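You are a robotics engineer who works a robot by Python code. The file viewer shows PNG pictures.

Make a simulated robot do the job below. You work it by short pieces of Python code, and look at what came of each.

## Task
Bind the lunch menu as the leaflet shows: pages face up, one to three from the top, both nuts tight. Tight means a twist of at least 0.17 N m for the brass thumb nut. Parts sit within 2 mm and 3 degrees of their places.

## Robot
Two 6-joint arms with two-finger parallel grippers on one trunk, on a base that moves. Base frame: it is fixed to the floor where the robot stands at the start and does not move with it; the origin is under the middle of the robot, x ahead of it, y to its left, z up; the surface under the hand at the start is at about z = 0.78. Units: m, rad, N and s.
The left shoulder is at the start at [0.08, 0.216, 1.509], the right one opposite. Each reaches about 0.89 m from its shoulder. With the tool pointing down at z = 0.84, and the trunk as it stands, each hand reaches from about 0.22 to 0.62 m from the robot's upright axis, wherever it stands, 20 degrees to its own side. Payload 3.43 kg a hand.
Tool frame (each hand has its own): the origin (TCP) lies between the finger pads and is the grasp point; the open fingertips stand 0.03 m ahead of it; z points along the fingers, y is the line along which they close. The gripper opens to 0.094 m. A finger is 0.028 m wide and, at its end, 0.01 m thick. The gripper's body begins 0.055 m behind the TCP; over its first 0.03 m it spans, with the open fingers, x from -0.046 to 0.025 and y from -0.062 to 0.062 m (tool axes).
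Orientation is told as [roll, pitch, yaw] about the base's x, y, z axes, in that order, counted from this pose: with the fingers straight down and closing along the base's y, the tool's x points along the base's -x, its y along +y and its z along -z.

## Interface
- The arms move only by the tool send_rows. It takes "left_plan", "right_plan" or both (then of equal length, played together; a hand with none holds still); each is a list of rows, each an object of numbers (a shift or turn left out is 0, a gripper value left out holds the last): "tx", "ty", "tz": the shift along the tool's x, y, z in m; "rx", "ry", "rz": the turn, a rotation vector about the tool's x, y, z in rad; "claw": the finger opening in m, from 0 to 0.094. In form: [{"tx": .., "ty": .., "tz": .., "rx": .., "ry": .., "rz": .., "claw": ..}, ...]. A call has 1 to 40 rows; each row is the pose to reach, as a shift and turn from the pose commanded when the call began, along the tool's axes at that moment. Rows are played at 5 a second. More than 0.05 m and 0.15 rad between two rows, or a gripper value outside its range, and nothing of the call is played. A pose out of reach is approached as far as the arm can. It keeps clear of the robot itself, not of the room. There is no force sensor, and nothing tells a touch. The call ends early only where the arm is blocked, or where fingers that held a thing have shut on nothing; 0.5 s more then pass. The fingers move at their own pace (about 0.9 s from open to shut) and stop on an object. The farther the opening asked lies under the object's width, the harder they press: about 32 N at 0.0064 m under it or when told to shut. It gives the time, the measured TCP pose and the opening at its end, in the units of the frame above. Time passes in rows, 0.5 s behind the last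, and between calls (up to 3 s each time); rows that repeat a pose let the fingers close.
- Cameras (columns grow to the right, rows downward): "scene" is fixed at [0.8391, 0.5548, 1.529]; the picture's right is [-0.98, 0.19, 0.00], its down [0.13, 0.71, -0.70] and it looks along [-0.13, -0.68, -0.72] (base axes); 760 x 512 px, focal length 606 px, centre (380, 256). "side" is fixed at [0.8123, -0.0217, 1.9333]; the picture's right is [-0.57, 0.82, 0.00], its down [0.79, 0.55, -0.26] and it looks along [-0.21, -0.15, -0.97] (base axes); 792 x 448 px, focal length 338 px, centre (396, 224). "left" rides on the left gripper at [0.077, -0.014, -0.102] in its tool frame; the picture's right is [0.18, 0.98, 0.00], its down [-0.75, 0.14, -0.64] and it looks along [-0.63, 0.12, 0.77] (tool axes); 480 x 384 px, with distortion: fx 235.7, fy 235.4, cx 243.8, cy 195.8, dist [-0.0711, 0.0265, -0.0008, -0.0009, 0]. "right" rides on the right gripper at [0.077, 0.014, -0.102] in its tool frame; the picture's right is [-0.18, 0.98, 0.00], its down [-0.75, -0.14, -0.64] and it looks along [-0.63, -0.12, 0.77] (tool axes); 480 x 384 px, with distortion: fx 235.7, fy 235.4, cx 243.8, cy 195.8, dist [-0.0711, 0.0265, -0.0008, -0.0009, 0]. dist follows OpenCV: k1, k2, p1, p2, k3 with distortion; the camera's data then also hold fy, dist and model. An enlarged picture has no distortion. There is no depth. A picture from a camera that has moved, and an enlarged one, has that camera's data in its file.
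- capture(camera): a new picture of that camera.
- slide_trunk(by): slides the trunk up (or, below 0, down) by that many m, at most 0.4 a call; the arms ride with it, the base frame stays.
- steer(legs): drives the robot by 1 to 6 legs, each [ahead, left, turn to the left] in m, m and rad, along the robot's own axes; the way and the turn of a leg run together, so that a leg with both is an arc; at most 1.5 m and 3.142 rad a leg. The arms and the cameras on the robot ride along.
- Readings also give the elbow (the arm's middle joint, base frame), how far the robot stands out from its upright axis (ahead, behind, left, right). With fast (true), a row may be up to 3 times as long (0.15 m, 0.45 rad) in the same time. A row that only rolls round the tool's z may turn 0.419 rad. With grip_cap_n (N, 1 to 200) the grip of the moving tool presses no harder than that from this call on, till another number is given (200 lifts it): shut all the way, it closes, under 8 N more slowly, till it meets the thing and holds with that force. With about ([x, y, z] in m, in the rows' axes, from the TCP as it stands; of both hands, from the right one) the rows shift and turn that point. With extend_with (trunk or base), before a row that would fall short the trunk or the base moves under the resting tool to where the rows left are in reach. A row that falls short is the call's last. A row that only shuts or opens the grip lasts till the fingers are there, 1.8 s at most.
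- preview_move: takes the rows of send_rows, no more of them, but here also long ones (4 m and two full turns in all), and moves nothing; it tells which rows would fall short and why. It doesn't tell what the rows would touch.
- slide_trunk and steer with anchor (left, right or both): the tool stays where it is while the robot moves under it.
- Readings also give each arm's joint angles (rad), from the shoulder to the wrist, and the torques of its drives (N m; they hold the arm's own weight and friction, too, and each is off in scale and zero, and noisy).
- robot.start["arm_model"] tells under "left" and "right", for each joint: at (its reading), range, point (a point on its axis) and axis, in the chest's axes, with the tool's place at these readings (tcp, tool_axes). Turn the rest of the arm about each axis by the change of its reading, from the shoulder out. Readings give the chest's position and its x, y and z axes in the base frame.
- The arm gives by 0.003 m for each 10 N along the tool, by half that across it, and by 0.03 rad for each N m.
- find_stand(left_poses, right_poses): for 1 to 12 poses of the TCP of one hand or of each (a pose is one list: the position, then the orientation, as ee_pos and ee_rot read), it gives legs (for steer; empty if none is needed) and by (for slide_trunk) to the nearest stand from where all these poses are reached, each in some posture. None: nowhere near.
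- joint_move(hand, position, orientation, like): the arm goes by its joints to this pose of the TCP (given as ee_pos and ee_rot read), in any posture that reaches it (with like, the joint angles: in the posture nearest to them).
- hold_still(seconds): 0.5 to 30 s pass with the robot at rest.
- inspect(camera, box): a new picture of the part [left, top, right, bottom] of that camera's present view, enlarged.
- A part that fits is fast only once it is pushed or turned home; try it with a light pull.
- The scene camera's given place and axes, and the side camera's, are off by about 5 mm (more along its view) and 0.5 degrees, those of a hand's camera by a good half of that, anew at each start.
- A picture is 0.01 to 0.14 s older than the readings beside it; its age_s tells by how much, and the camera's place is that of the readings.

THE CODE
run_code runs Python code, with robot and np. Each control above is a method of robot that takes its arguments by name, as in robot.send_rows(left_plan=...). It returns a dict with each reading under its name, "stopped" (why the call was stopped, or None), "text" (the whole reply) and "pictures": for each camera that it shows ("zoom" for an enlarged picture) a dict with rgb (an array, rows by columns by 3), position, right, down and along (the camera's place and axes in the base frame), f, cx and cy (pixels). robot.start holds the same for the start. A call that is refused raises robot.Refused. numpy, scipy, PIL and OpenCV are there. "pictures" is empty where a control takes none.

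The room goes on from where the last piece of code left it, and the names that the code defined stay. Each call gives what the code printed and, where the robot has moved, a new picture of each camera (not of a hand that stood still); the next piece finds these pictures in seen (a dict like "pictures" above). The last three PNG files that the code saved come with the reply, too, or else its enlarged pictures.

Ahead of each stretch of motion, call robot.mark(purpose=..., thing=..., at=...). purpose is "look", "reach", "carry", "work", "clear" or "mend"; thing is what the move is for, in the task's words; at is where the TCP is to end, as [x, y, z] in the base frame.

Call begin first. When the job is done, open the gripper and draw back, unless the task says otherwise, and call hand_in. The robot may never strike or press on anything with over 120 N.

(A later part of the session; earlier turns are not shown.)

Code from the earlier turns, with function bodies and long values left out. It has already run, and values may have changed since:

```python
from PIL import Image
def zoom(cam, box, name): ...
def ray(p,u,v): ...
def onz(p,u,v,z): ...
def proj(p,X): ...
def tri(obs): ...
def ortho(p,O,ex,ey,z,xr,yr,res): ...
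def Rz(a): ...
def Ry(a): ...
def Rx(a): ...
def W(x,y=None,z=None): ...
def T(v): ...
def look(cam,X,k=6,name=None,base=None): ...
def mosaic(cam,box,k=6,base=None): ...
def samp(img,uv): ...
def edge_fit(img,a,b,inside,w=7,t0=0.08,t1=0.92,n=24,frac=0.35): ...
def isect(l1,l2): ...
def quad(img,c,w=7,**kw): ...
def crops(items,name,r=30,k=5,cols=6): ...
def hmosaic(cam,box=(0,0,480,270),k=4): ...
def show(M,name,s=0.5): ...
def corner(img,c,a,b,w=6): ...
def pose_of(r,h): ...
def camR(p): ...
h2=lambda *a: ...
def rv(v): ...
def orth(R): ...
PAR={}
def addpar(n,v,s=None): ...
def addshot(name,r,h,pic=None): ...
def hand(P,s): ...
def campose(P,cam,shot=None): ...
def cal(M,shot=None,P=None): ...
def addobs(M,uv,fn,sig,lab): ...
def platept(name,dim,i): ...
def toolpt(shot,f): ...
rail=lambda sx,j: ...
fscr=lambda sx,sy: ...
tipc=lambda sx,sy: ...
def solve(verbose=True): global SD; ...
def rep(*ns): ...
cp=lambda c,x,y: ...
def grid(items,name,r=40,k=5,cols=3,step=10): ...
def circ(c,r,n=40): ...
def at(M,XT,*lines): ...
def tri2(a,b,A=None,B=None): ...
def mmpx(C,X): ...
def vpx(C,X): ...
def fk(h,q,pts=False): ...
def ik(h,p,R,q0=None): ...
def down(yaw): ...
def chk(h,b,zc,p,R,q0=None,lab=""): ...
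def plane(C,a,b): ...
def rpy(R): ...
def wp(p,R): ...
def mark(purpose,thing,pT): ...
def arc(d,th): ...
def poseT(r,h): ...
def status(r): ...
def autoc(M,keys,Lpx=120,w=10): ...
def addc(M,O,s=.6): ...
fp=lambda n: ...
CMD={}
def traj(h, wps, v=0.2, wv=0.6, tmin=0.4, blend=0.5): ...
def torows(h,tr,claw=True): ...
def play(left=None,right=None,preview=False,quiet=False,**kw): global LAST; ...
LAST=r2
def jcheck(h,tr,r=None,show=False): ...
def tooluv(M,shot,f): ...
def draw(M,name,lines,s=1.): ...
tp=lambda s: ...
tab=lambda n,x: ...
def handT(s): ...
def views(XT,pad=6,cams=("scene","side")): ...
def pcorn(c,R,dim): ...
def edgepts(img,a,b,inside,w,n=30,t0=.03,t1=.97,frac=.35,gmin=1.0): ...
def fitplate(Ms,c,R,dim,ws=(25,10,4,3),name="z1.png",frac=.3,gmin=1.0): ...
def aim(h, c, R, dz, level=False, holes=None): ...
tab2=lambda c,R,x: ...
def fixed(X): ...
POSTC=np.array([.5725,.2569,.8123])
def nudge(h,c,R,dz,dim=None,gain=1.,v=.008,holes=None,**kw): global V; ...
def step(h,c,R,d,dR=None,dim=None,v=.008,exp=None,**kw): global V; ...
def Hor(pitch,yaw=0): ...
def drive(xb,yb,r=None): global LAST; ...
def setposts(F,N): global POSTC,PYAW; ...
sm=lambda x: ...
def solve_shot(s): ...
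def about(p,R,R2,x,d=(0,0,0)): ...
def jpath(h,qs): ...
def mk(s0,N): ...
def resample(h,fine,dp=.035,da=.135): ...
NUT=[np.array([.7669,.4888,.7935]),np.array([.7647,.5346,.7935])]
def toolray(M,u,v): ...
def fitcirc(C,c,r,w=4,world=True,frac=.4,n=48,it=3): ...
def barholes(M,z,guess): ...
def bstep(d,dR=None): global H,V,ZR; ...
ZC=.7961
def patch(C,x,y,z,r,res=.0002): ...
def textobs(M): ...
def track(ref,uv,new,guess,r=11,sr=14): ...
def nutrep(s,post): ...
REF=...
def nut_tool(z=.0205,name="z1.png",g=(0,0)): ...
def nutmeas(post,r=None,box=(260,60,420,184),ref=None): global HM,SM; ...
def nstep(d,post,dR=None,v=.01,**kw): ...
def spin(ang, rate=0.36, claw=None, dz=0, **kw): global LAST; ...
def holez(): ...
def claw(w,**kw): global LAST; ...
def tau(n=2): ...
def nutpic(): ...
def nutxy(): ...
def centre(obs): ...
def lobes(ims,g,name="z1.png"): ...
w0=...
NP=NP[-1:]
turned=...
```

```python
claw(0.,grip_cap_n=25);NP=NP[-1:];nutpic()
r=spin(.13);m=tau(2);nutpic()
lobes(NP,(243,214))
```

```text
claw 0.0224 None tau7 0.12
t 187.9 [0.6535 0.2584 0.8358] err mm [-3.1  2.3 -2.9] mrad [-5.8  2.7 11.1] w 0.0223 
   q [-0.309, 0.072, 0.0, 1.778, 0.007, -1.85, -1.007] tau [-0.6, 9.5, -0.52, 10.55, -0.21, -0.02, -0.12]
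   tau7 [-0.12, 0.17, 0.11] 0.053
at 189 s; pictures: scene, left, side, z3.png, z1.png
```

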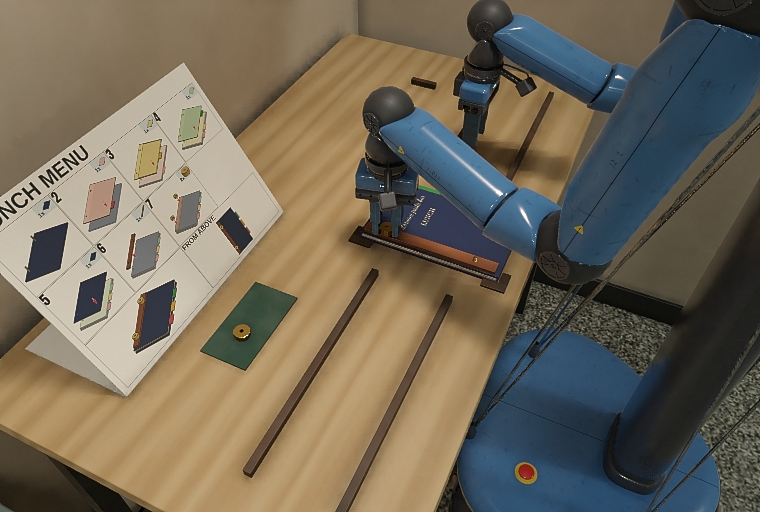

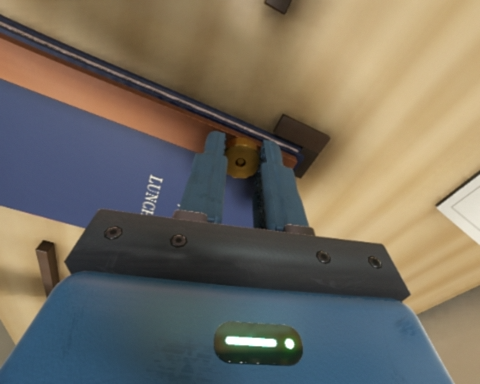

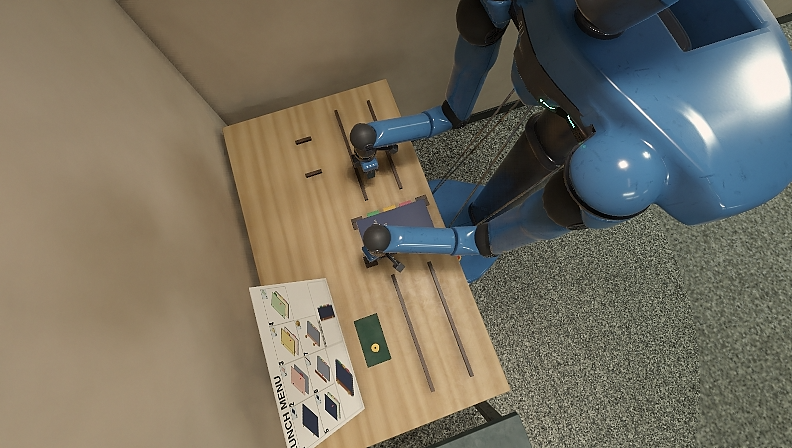

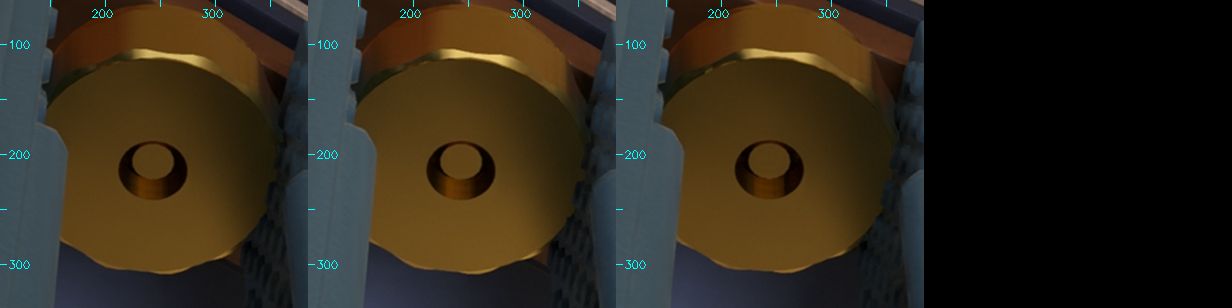

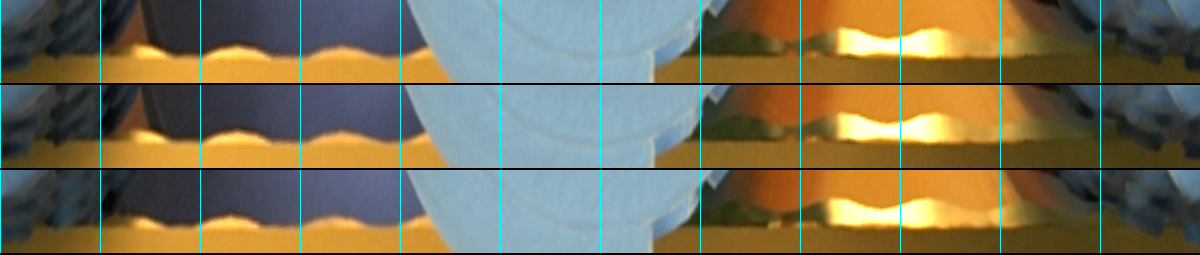

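```python
r=spin(.12);nutpic()
lobes(NP,(243,214))
```

```text
t 189.7 [0.6534 0.258  0.836 ] err mm [-3.2  2.  -2.7] mrad [-2.9 -1.4  3.1] w 0.0229 
   q [-0.311, 0.068, 0.0, 1.782, 0.003, -1.847, -1.133] tau [0.81, 7.95, -0.57, 9.71, -0.38, -0.24, -0.05]
at 190 s; pictures: scene, left, side, z3.png, z1.png
```

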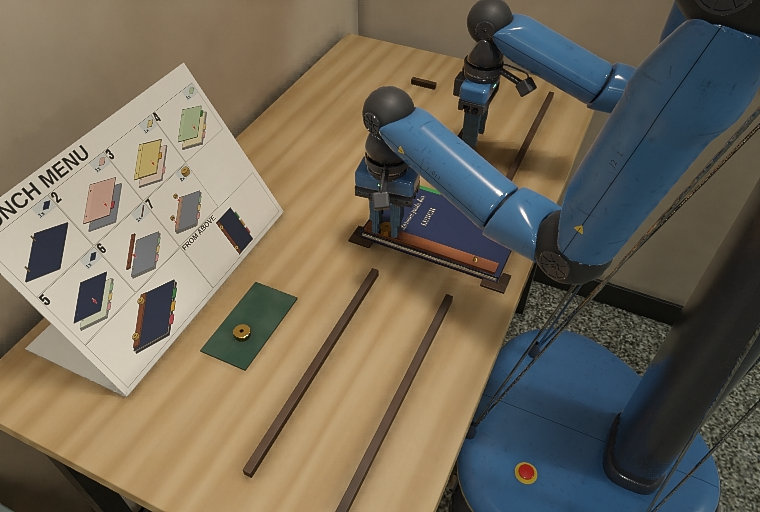

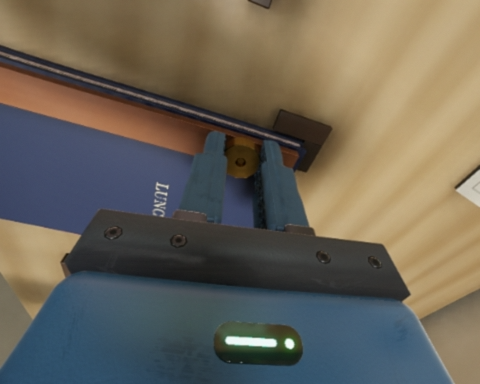

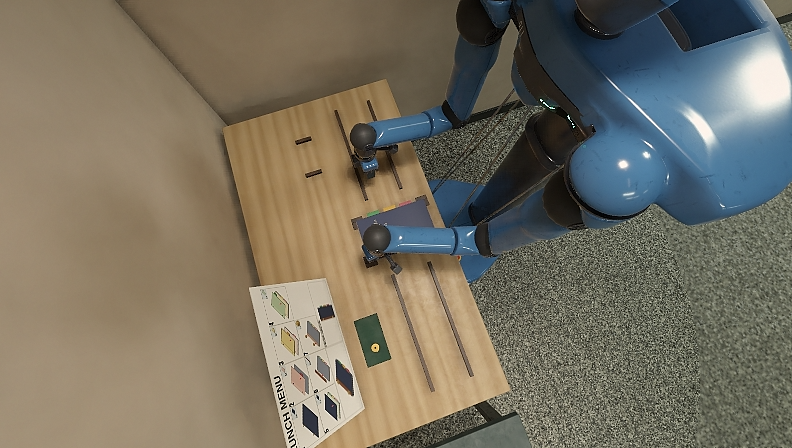

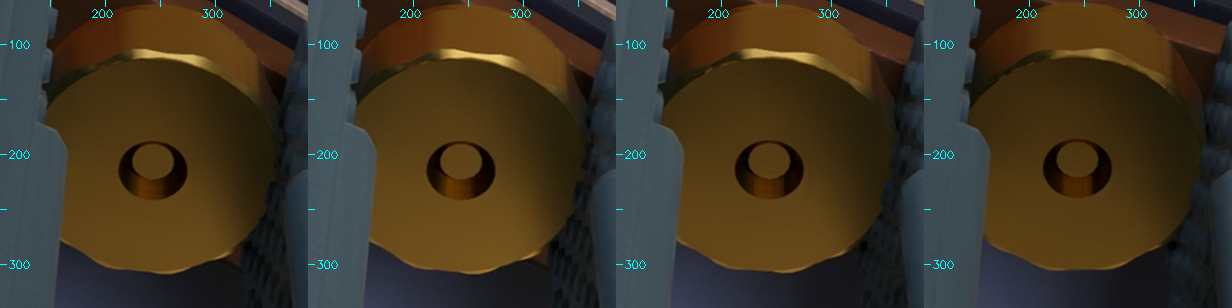

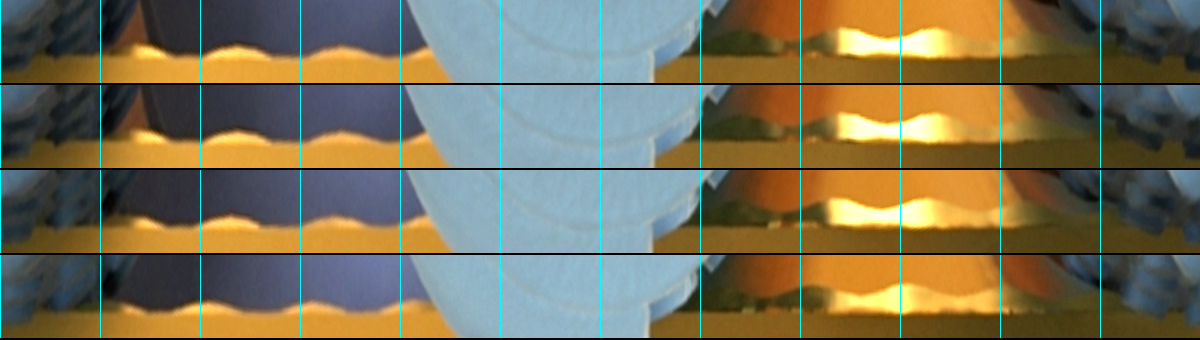

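```python
r=spin(.55,rate=.2);m=tau(3);nutpic()
lobes(NP,(243,210))
```

```text
t 190.9 [0.6533 0.2579 0.8362] err mm [-3.3  1.9 -2.5] mrad [-1.4  1.7  1.1] w 0.0218 
   q [-0.312, 0.072, 0.0, 1.778, 0.0, -1.852, -1.681] tau [0.12, 8.15, -0.39, 9.83, -0.1, -0.14, -0.2]
   tau7 [-0.2, -0.13, -0.11, -0.07] -0.128
at 192 s; pictures: scene, left, side, z3.png, z1.png
```

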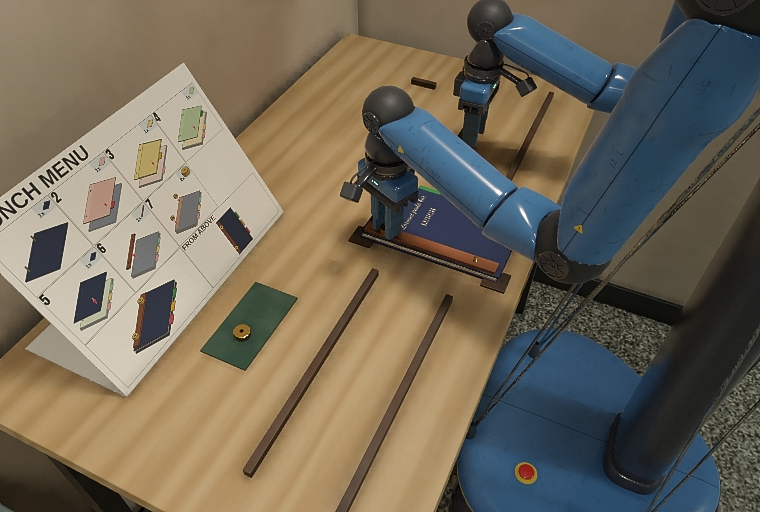

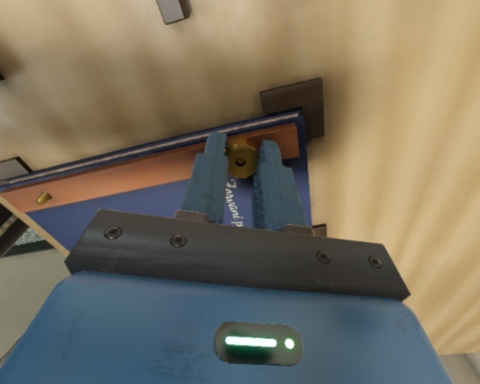

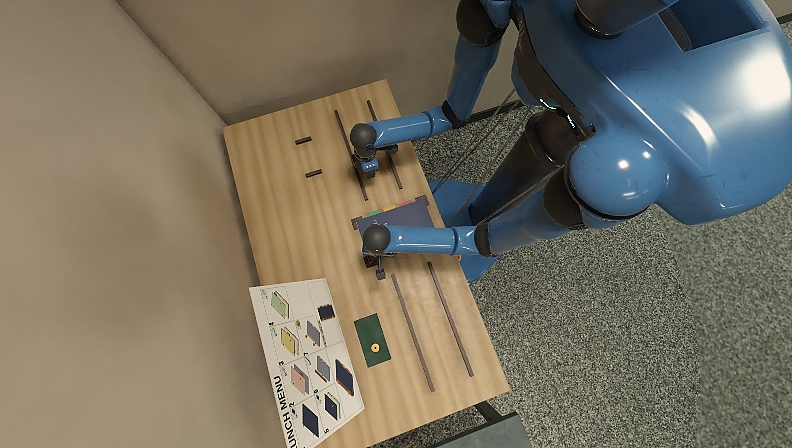

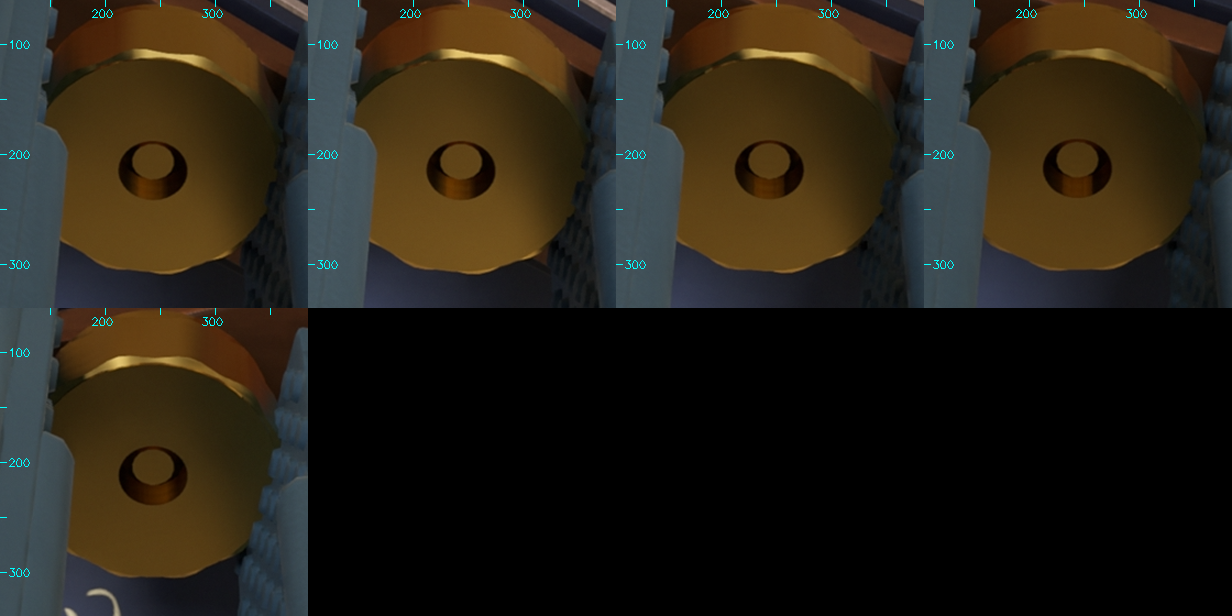

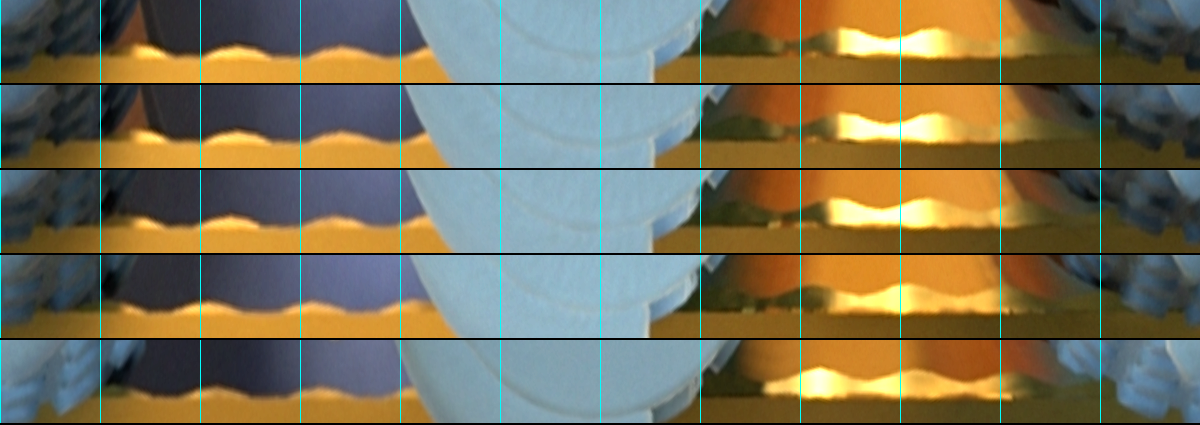

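```python
mark("clear","brass thumb nut",CMD["left"][0]+[0,0,.02])
claw(.040,grip_cap_n=200)
p,R=CMD["left"];y0=rpy(R)[2];print(y0)
q=np.array([NUT[1][0]+.0027,NUT[1][1]-.0015,.835]);YN=.9
tr=traj("left",[(p+[0,0,.023],),((q[0],q[1],.853),down(YN)),(q,)],v=.16,wv=.72)
if LAST["left_gripper_width"]>.036 and jcheck("left",tr):
    mark("reach","second brass thumb nut",(*NUT[1][:2],.8145))
    r22=play(left=tr)
    ZL=zoom("left",[178,95,298,191],"z1.png");ZL["cam"]="left";addshot("L6",r22,"left",ZL);ZL["shot"]="L6"
    s7=look("scene",W(NUT[1]+[0,0,.045]))
    draw(s7,"z2.png",tp("L6")+[W(circ(NUT[1],.0126))],1.6);draw(ZL,"z1.png",tp("L6")+[W(circ(NUT[1],r)) for r in(.0126,.0032)],2)
    Vp=views(pcorn(POSTC,np.eye(3),[.26,.08]),6,cams=("side",))[0];show(Vp,"z3.png",2)
```

```text
claw 0.0397 None tau7 0.06
-1.9984379564527348
left min [-0.312  0.083  1.296 -0.    -1.92  -1.683] max [ 0.327  0.415  1.824  0.    -1.711  0.575] err 0.0
t 198.3 rows 25 chest z 1.3488
  left [0.7645 0.5343 0.8321] [-0.001   0.003   0.9007] err mm [-3.   1.1 -2.9] mrad [-3.   1.1  0.7] w 0.0397 
    q [0.332, 0.412, 0.0, 1.297, 0.003, -1.71, 0.571] tau [-0.1, 14.71, -0.78, 9.99, -0.17, -0.09, 0.01]
at 198 s; pictures: scene, left, side, z2.png, z1.png, z3.png
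```

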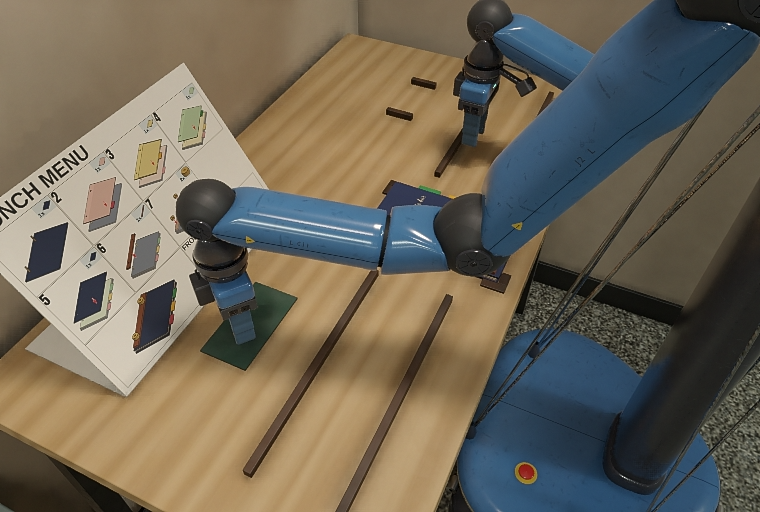

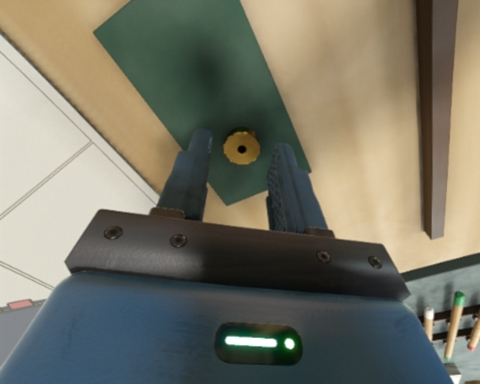

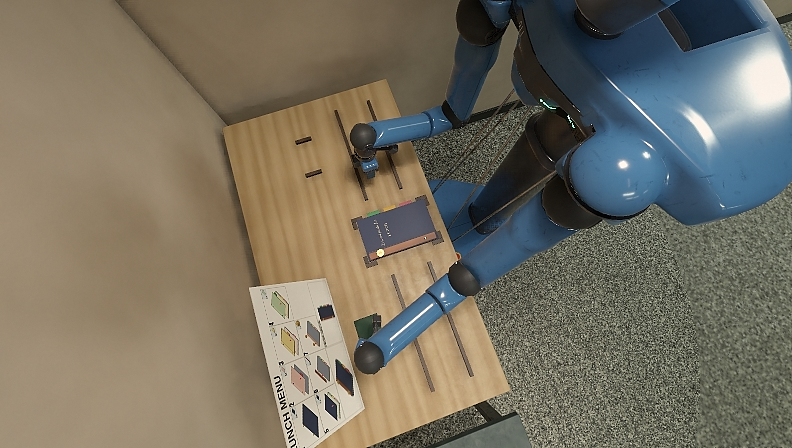

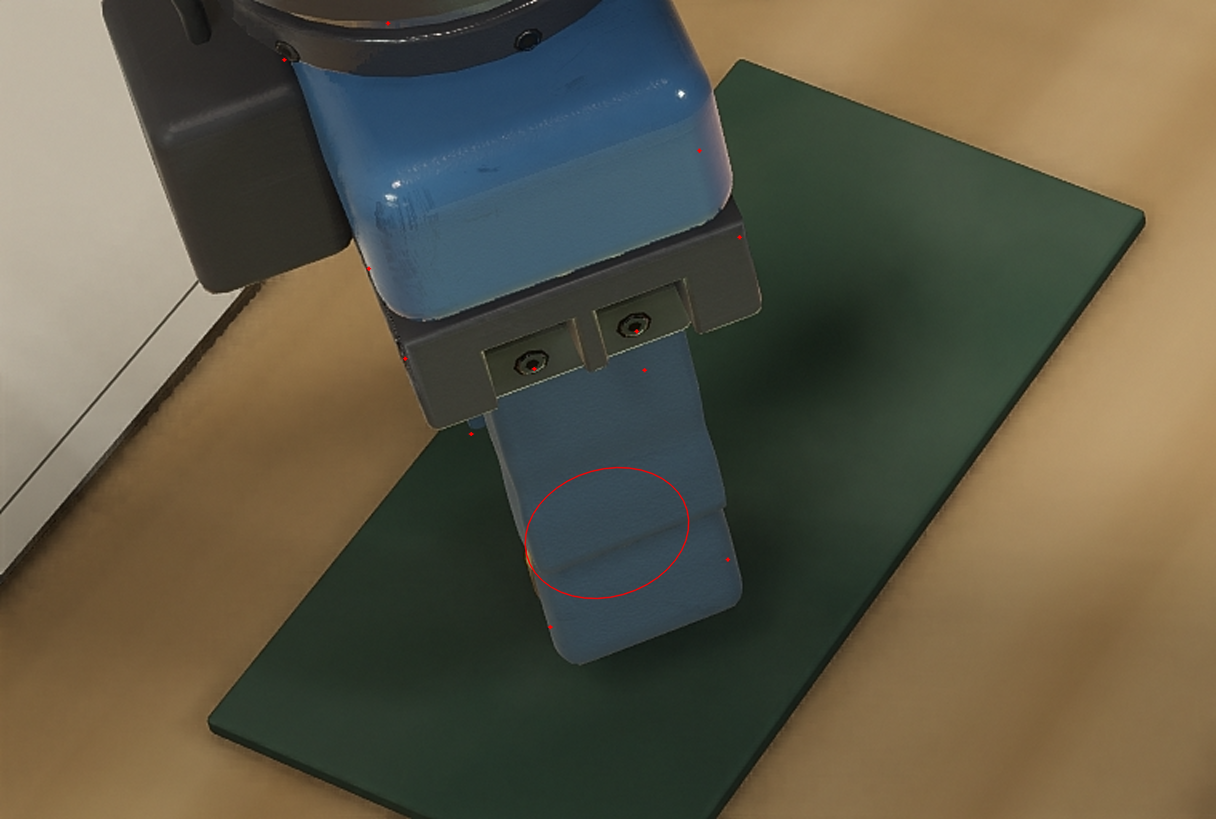

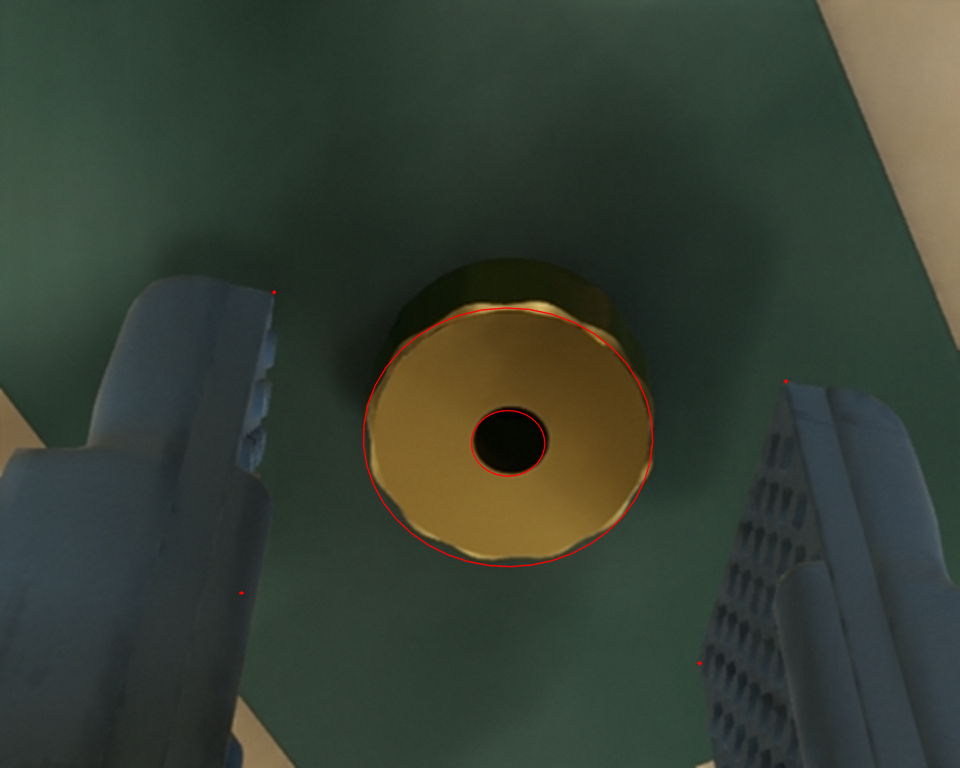

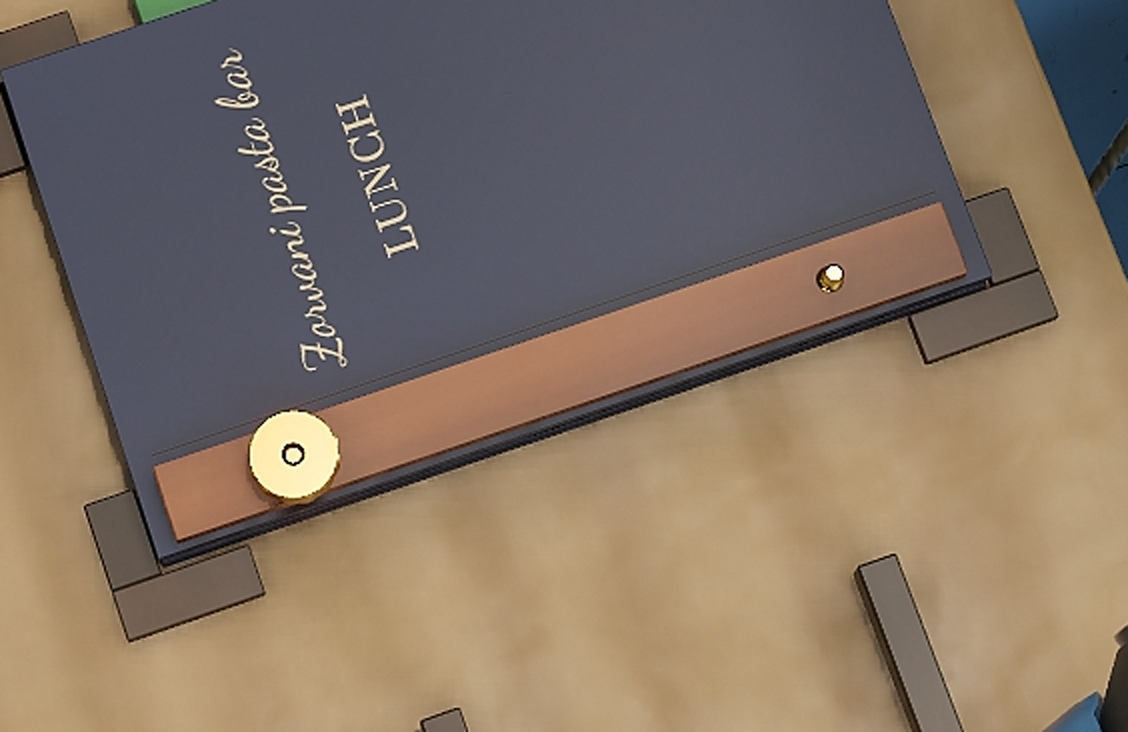

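```python
CVp=cal(Vp);pn,rr,e=fitcirc(CVp,PAR["postN"],.002,w=2,frac=.8);print("near post",pn,rr,e,T(onz(CVp,833.5/2,272.5/2,.8123)))
for uv,f in[((531.5,363),fscr(-1,1)),((633.5,325),fscr(1,1))]: addobs(s7,np.array(uv)/1.6,toolpt("L6",f),1.,"r")
addobs(ZL,(511.5/2,440/2),fixed(W(NUT[1])),1,"n")
solve_shot("L6");t,R=handT("L6");d=R.T@(NUT[1]-t);print("nut in tool",d)
p,R=CMD["left"];p=p+R@(d-[0,0,.0213])
tr=traj("left",[(p+[0,0,.009],),(p,)],v=.035,blend=.3)
r=play(left=tr+[(p,R,.040),(p,R,.014)])
nt,Z=nut_tool(.0213)
YF=2.37
if .021<r["left_gripper_width"]<.027:
    PAR["postN"]=pn.copy()
    q=np.array([pn[0]+.0035,pn[1]-.0015,p[2]+(.8123+.016-.7938)-.0015])
    mark("carry","second brass thumb nut",(pn[0],pn[1],.839))
    tr=traj("left",[(p+[0,0,.03],),((.66,.43,.862),down(1.45)),((q[0],q[1],.862),down(YF)),(q,)],v=.16,wv=.7)
    if jcheck("left",tr):
        pv=robot.preview_move(left_plan=torows("left",tr))["text"];print(pv)
        if "every row" in pv:
            r23=play(left=tr)
            ML7=hmosaic("left",(60,0,480,240));addshot("L7",r23,"left",ML7);ML7["shot"]="L7"
            s9=look("scene",W(PAR["postN"]+[0,0,.035]))
            draw(s9,"z2.png",tp("L7")+[W(circ(PAR["postN"],.002))],1.6);draw(ML7,"z3.png",[W(circ(PAR["postN"],.002))],.7)
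```

```text
near post [0.4927 0.2577 0.8123] 0.0020805250538917385 0.08232365820224101 [0.4928 0.2575 0.8123]
fit [ 0.0002 -0.0004  0.0008  0.0005  0.0006 -0.0002] res [ 0.2  0.1  0.5  0.4  0.4 -0.3  0.2 -0.4  0.9  0.3  0.4 -0.1]
nut in tool [-0.0002  0.0009  0.0395]
t 200.1 rows 7 chest z 1.3488
  left [0.7643 0.5353 0.8171] [-0.001   0.003   0.8987] err mm [-2.7  1.3  0.3] mrad [-3.   1.1 -1.3] w 0.0227 
    q [0.332, 0.41, 0.0, 1.248, 0.003, -1.658, 0.569] tau [-0.28, 14.0, -0.51, 9.85, -0.14, -0.16, 0.02]
nut in tool [-0.07 -0.18 21.3 ] r 3.259 0.01
left min [-0.525 -0.323  1.26  -0.    -1.947  0.574] max [ 0.329  0.414  2.218  0.    -1.674  2.897] err 0.0
every row is in reach
t 203.9 rows 17 chest z 1.3488
  left [0.4914 0.2582 0.8486] [-0.003  -0.002   2.3677] err mm [-4.8  2.  -1.2] mrad [ 3.5 -0.7 -2.3] w 0.0227 
    q [-0.532, -0.335, 0.0, 2.206, -0.005, -1.873, 2.901] tau [-0.98, 1.62, -0.45, 9.82, -0.17, -0.11, 0.18]
at 204 s; pictures: scene, left, side, z1.png, z2.png, z3.png
```

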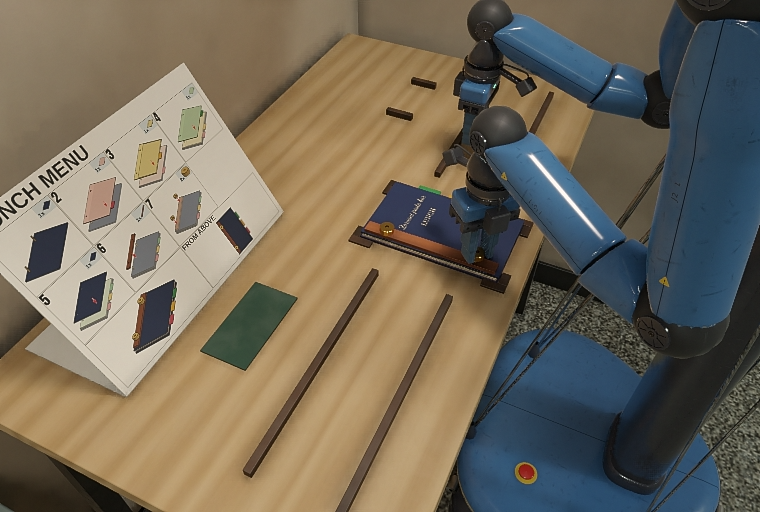

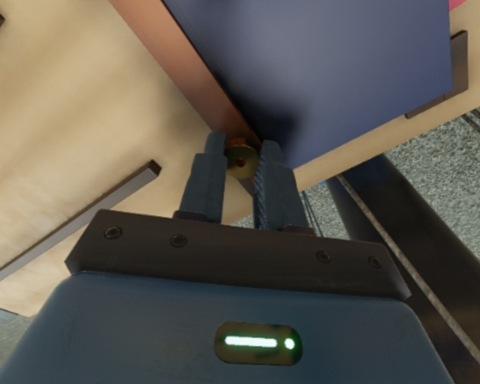

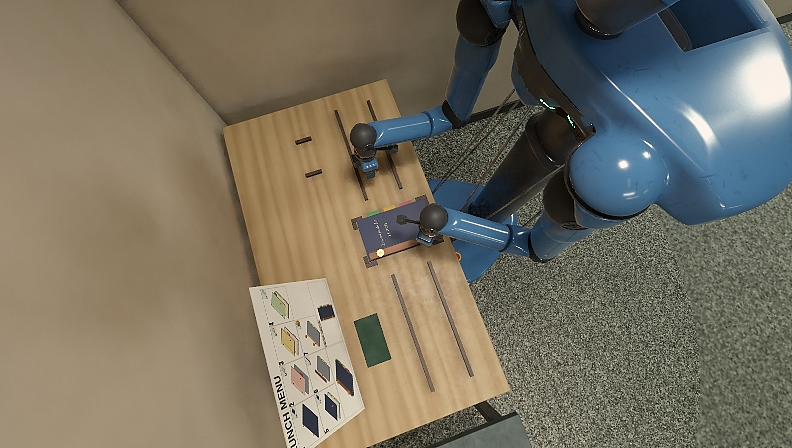

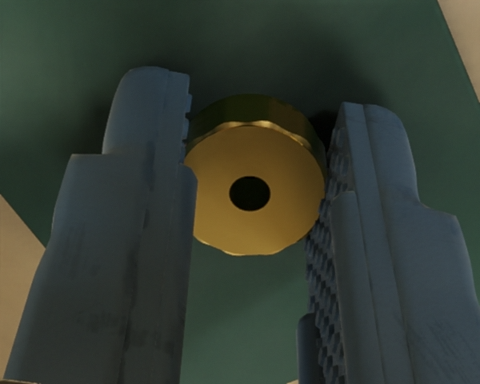

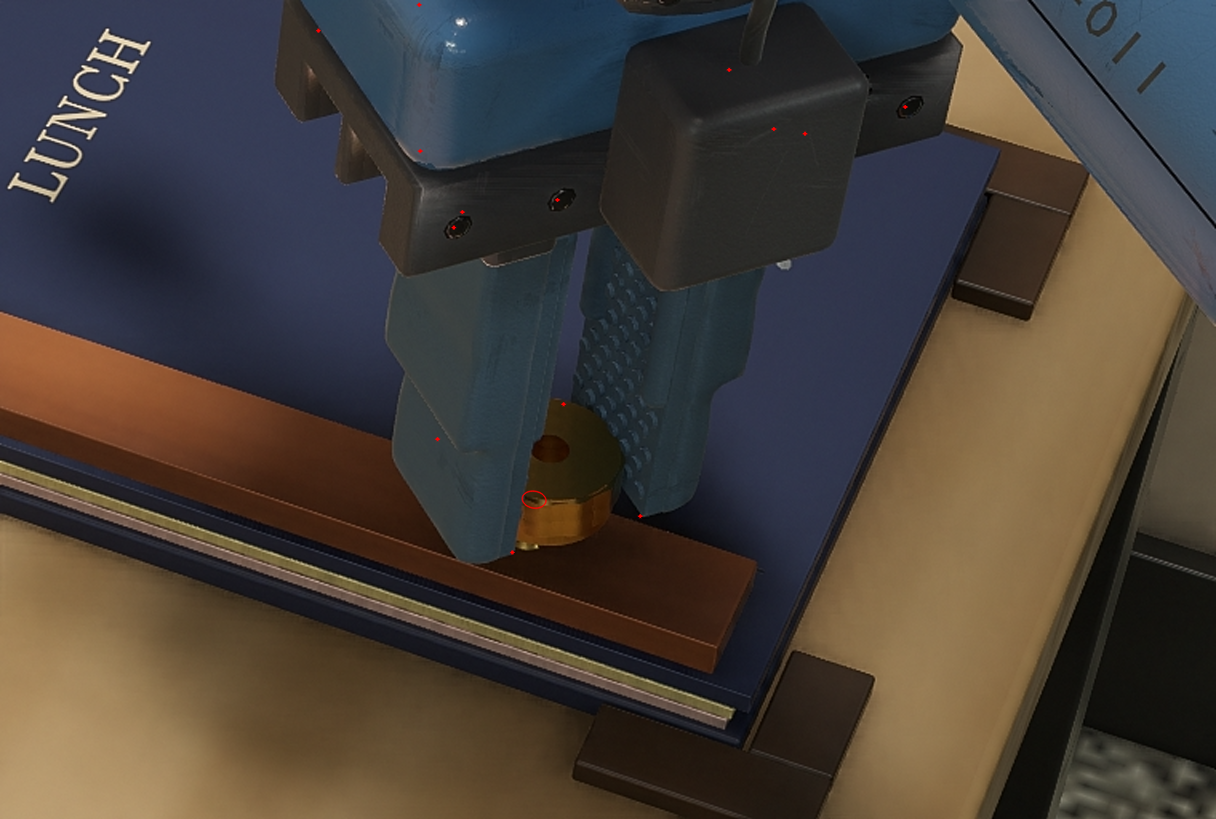

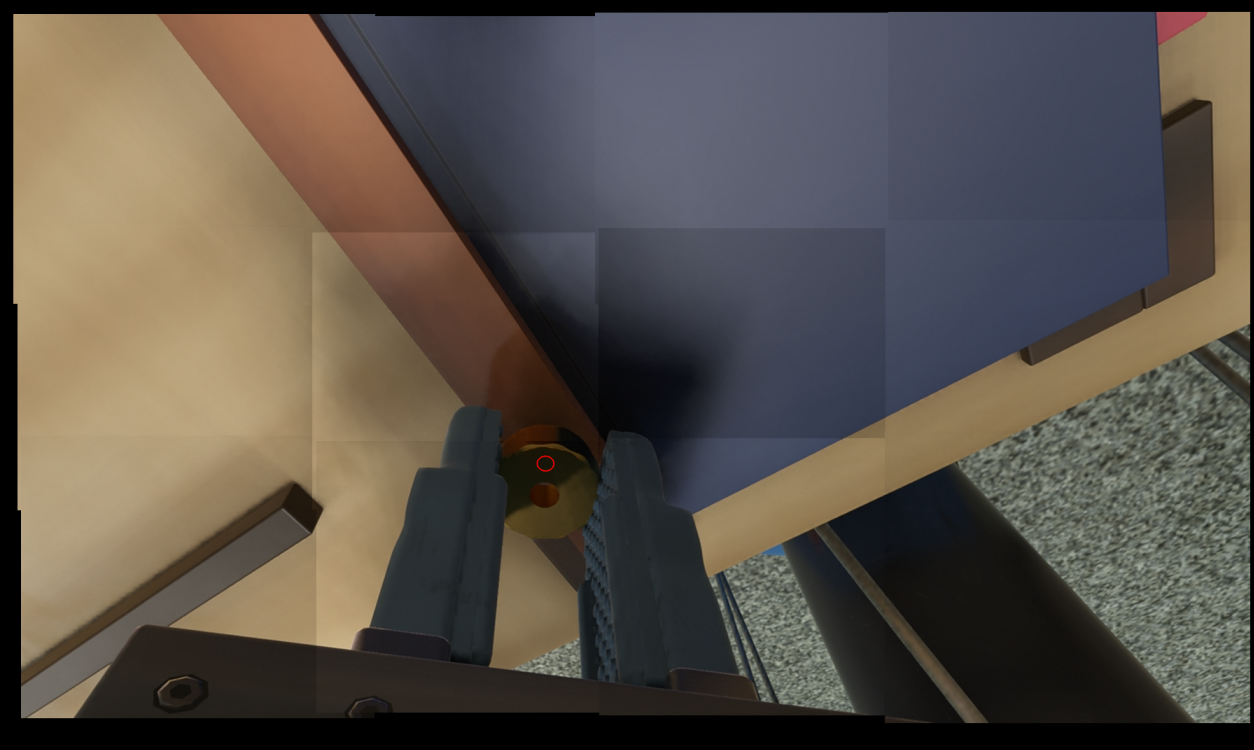

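```python
print({k:np.round(v,4) for k,v in PAR.items() if not k.startswith("L") and not k.startswith("R")})
print(type(REF), REF.keys() if isinstance(REF,dict) else [type(x) for x in REF])
print(s9["rgb"].shape, s9["f"], ML7["rgb"].shape)
Image.fromarray(s9["rgb"]).resize((int(s9["rgb"].shape[1]*1.6),int(s9["rgb"].shape[0]*1.6)),Image.BICUBIC).save("z1.png")
im=Image.fromarray(ML7["rgb"]);im.resize((int(im.width*.7),int(im.height*.7)),Image.BICUBIC).save("z2.png")
```

```text
{'scene': array([ 0.0029, -0.0005, -0.0007, -0.0102,  0.0052, -0.0005]), 'side': array([-0.0019, -0.001 ,  0.0089, -0.0003,  0.0035,  0.0029]), 'left': array([ 0.0012,  0.0014, -0.0033, -0.0027,  0.0049,  0.0011]), 'right': array([ 0.0011,  0.0002,  0.0013, -0.0023, -0.0026, -0.0025]), 'pdim': array([0.244 , 0.1448]), 'bdim': array([0.249 , 0.1487]), 'cdim': array([0.2496, 0.1496]), 'mdim': array([0.0807, 0.1498]), 'pink': array([0.5677, 0.4126, 0.7951, 0.0001]), 'green': array([ 0.5793,  0.6132,  0.795 , -0.    ]), 'yellow': array([ 0.972 , -0.0838,  0.7811, -1.5836]), 'back': array([ 0.5722,  0.1953,  0.7851, -0.0002]), 'mat': array([0.7669, 0.5098, 0.7818, 0.0002]), 'cover': array([ 0.5785, -0.043 ,  0.7967,  0.0004]), 'rail': array([ 0.0241,  0.0216,  0.0393, -0.0633]), 'fscr': array([ 0.0075,  0.0164, -0.0479]), 'tip': array([0.0141, 0.0007, 0.03  ]), 'postF': array([0.6522, 0.2565, 0.8123]), 'postN': array([0.4927, 0.2577, 0.8123])}
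<class 'tuple'> [<class 'dict'>, <class 'list'>]
(512, 760, 3) 3631.3 (1072, 1792, 3)
at 204 s; pictures: z1.png, z2.png
```

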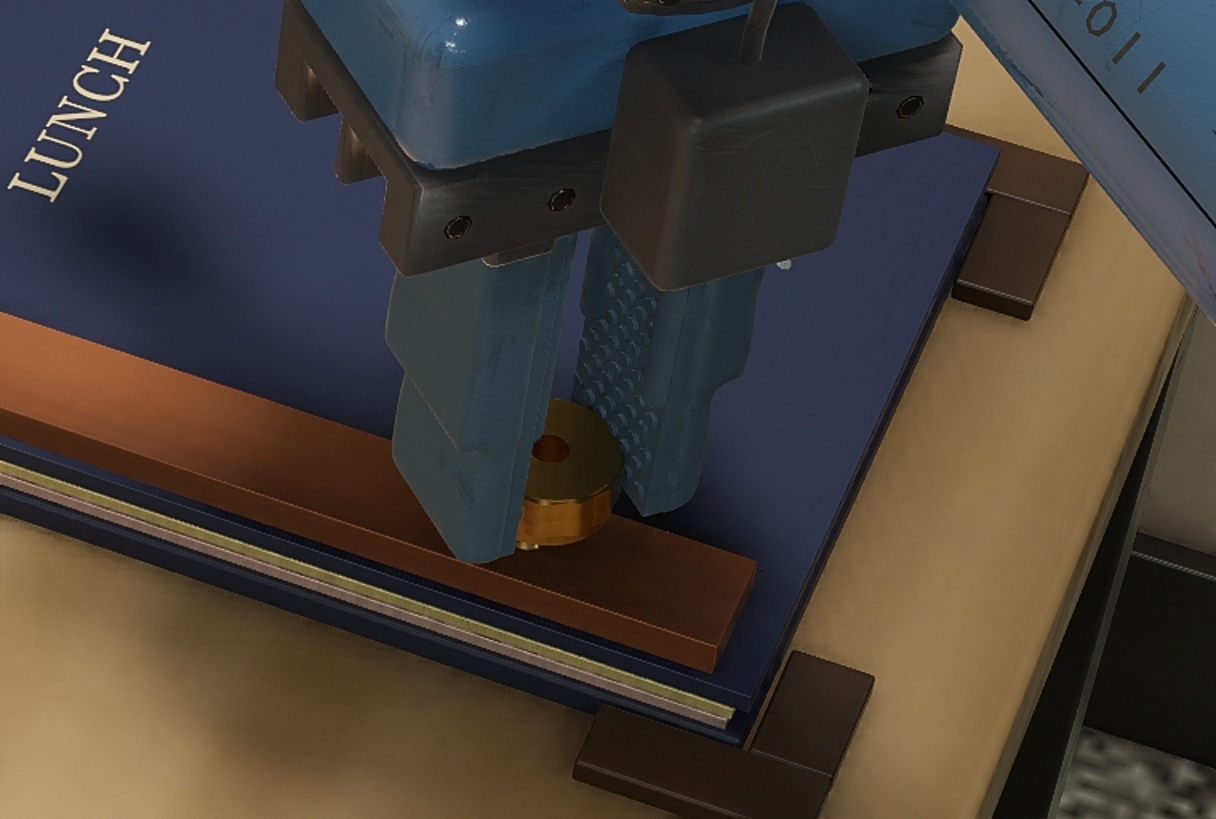

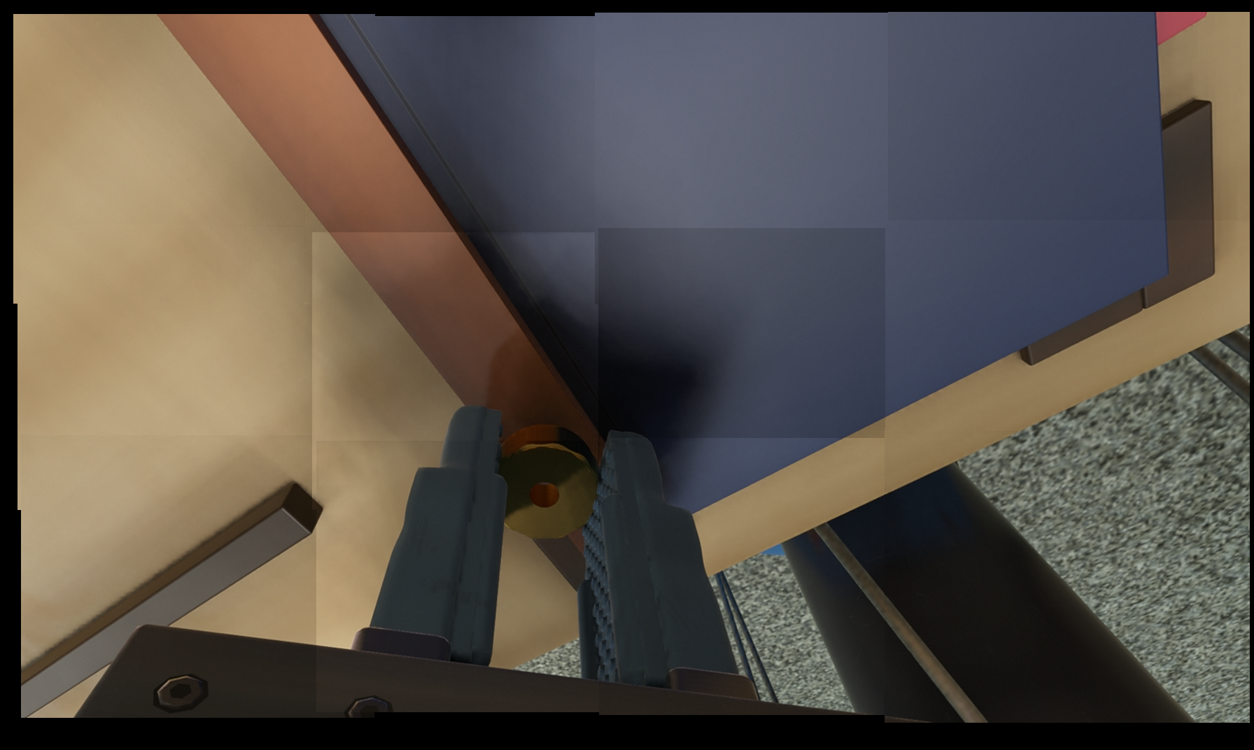

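```python
ZB=.803
bc=[T(onz(CVp,u/2,v/2,ZB)) for u,v in[(941,202),(966,273),(154,466),(176,539)]];print(np.round(bc,4))
def linefit(C,A,B,ins,w=4,**kw):
    a,b,i=proj(C,W(np.array([A,B,ins])));l=edge_fit(C["rgb"],a,b,i,w,t0=0,t1=1,**kw)
    return np.array([T(onz(C,*l[0],A[2])),T(onz(C,*l[1],A[2]))]),l
S9=cal(s9);C7=cal(ML7)
for nm,C in(("side",CVp),("scene",S9),("hand",C7)):
    w=4 if nm!="hand" else 14
    for lab,A,B,ins in[("bar right",[.53,.2455,ZB],[.575,.2452,ZB],[.55,.257,ZB]),("bar right in",[.53,.2455,ZB],[.575,.2452,ZB],[.55,.2,ZB]),("bar left in",[.52,.2695,ZB],[.57,.2692,ZB],[.55,.29,ZB]),("cover near",[.4478,.135,ZC],[.4478,.215,ZC],[.5,.2,ZC]),("cover right",[.452,.1205,ZC],[.5,.1205,ZC],[.5,.2,ZC])]:
        try:
            L,l=linefit(C,A,B,ins,w);print(nm,lab,np.round(L[:,:2],4).tolist(),round(l[2],2))
        except Exception as e: print(nm,lab,"fail")
draw(Vp,"z1.png",[W(PAR["postN"]),W(circ(PAR["postN"],.003))],2.)
grid([(s9["rgb"],np.array(u)/1.6,[np.array(u)/1.6]) for u in[(458.5,227),(562,199),(910,106),(550,449)]]+[at(Vp,PAR["postN"],PAR["postN"])],"z2.png",r=20,k=8,cols=3)
```

```text
[[0.4552 0.2467 0.803 ]
 [0.4559 0.2684 0.803 ]
 [0.6903 0.2447 0.803 ]
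 [0.6909 0.2663 0.803 ]]
side bar right [[0.53, 0.2461], [0.575, 0.2458]] 1.0
side bar right in [[0.53, 0.2461], [0.575, 0.2458]] 1.0
side bar left in [[0.5201, 0.2711], [0.57, 0.2708]] 1.0
side cover near [[0.4465, 0.1349], [0.4471, 0.215]] 0.38
side cover right fail
scene bar right [[0.5299, 0.246], [0.5749, 0.2456]] 1.0
scene bar right in [[0.5299, 0.246], [0.5749, 0.2456]] 1.0
scene bar left in [[0.5201, 0.2683], [0.5702, 0.2679]] 1.0
scene cover near [[0.4468, 0.1352], [0.4475, 0.2151]] 1.0
scene cover right [[0.452, 0.1207], [0.5001, 0.1198]] 0.33
hand bar right [[0.53, 0.2462], [0.5751, 0.2458]] 1.0
hand bar right in [[0.53, 0.2462], [0.5751, 0.2458]] 0.62
hand bar left in [[0.5201, 0.268], [0.5699, 0.2677]] 1.0
hand cover near [[0.4476, 0.135], [0.4483, 0.215]] 1.0
hand cover right [[0.4524, 0.1211], [0.5002, 0.1208]] 0.88
at 204 s; pictures: z1.png, z2.png
```

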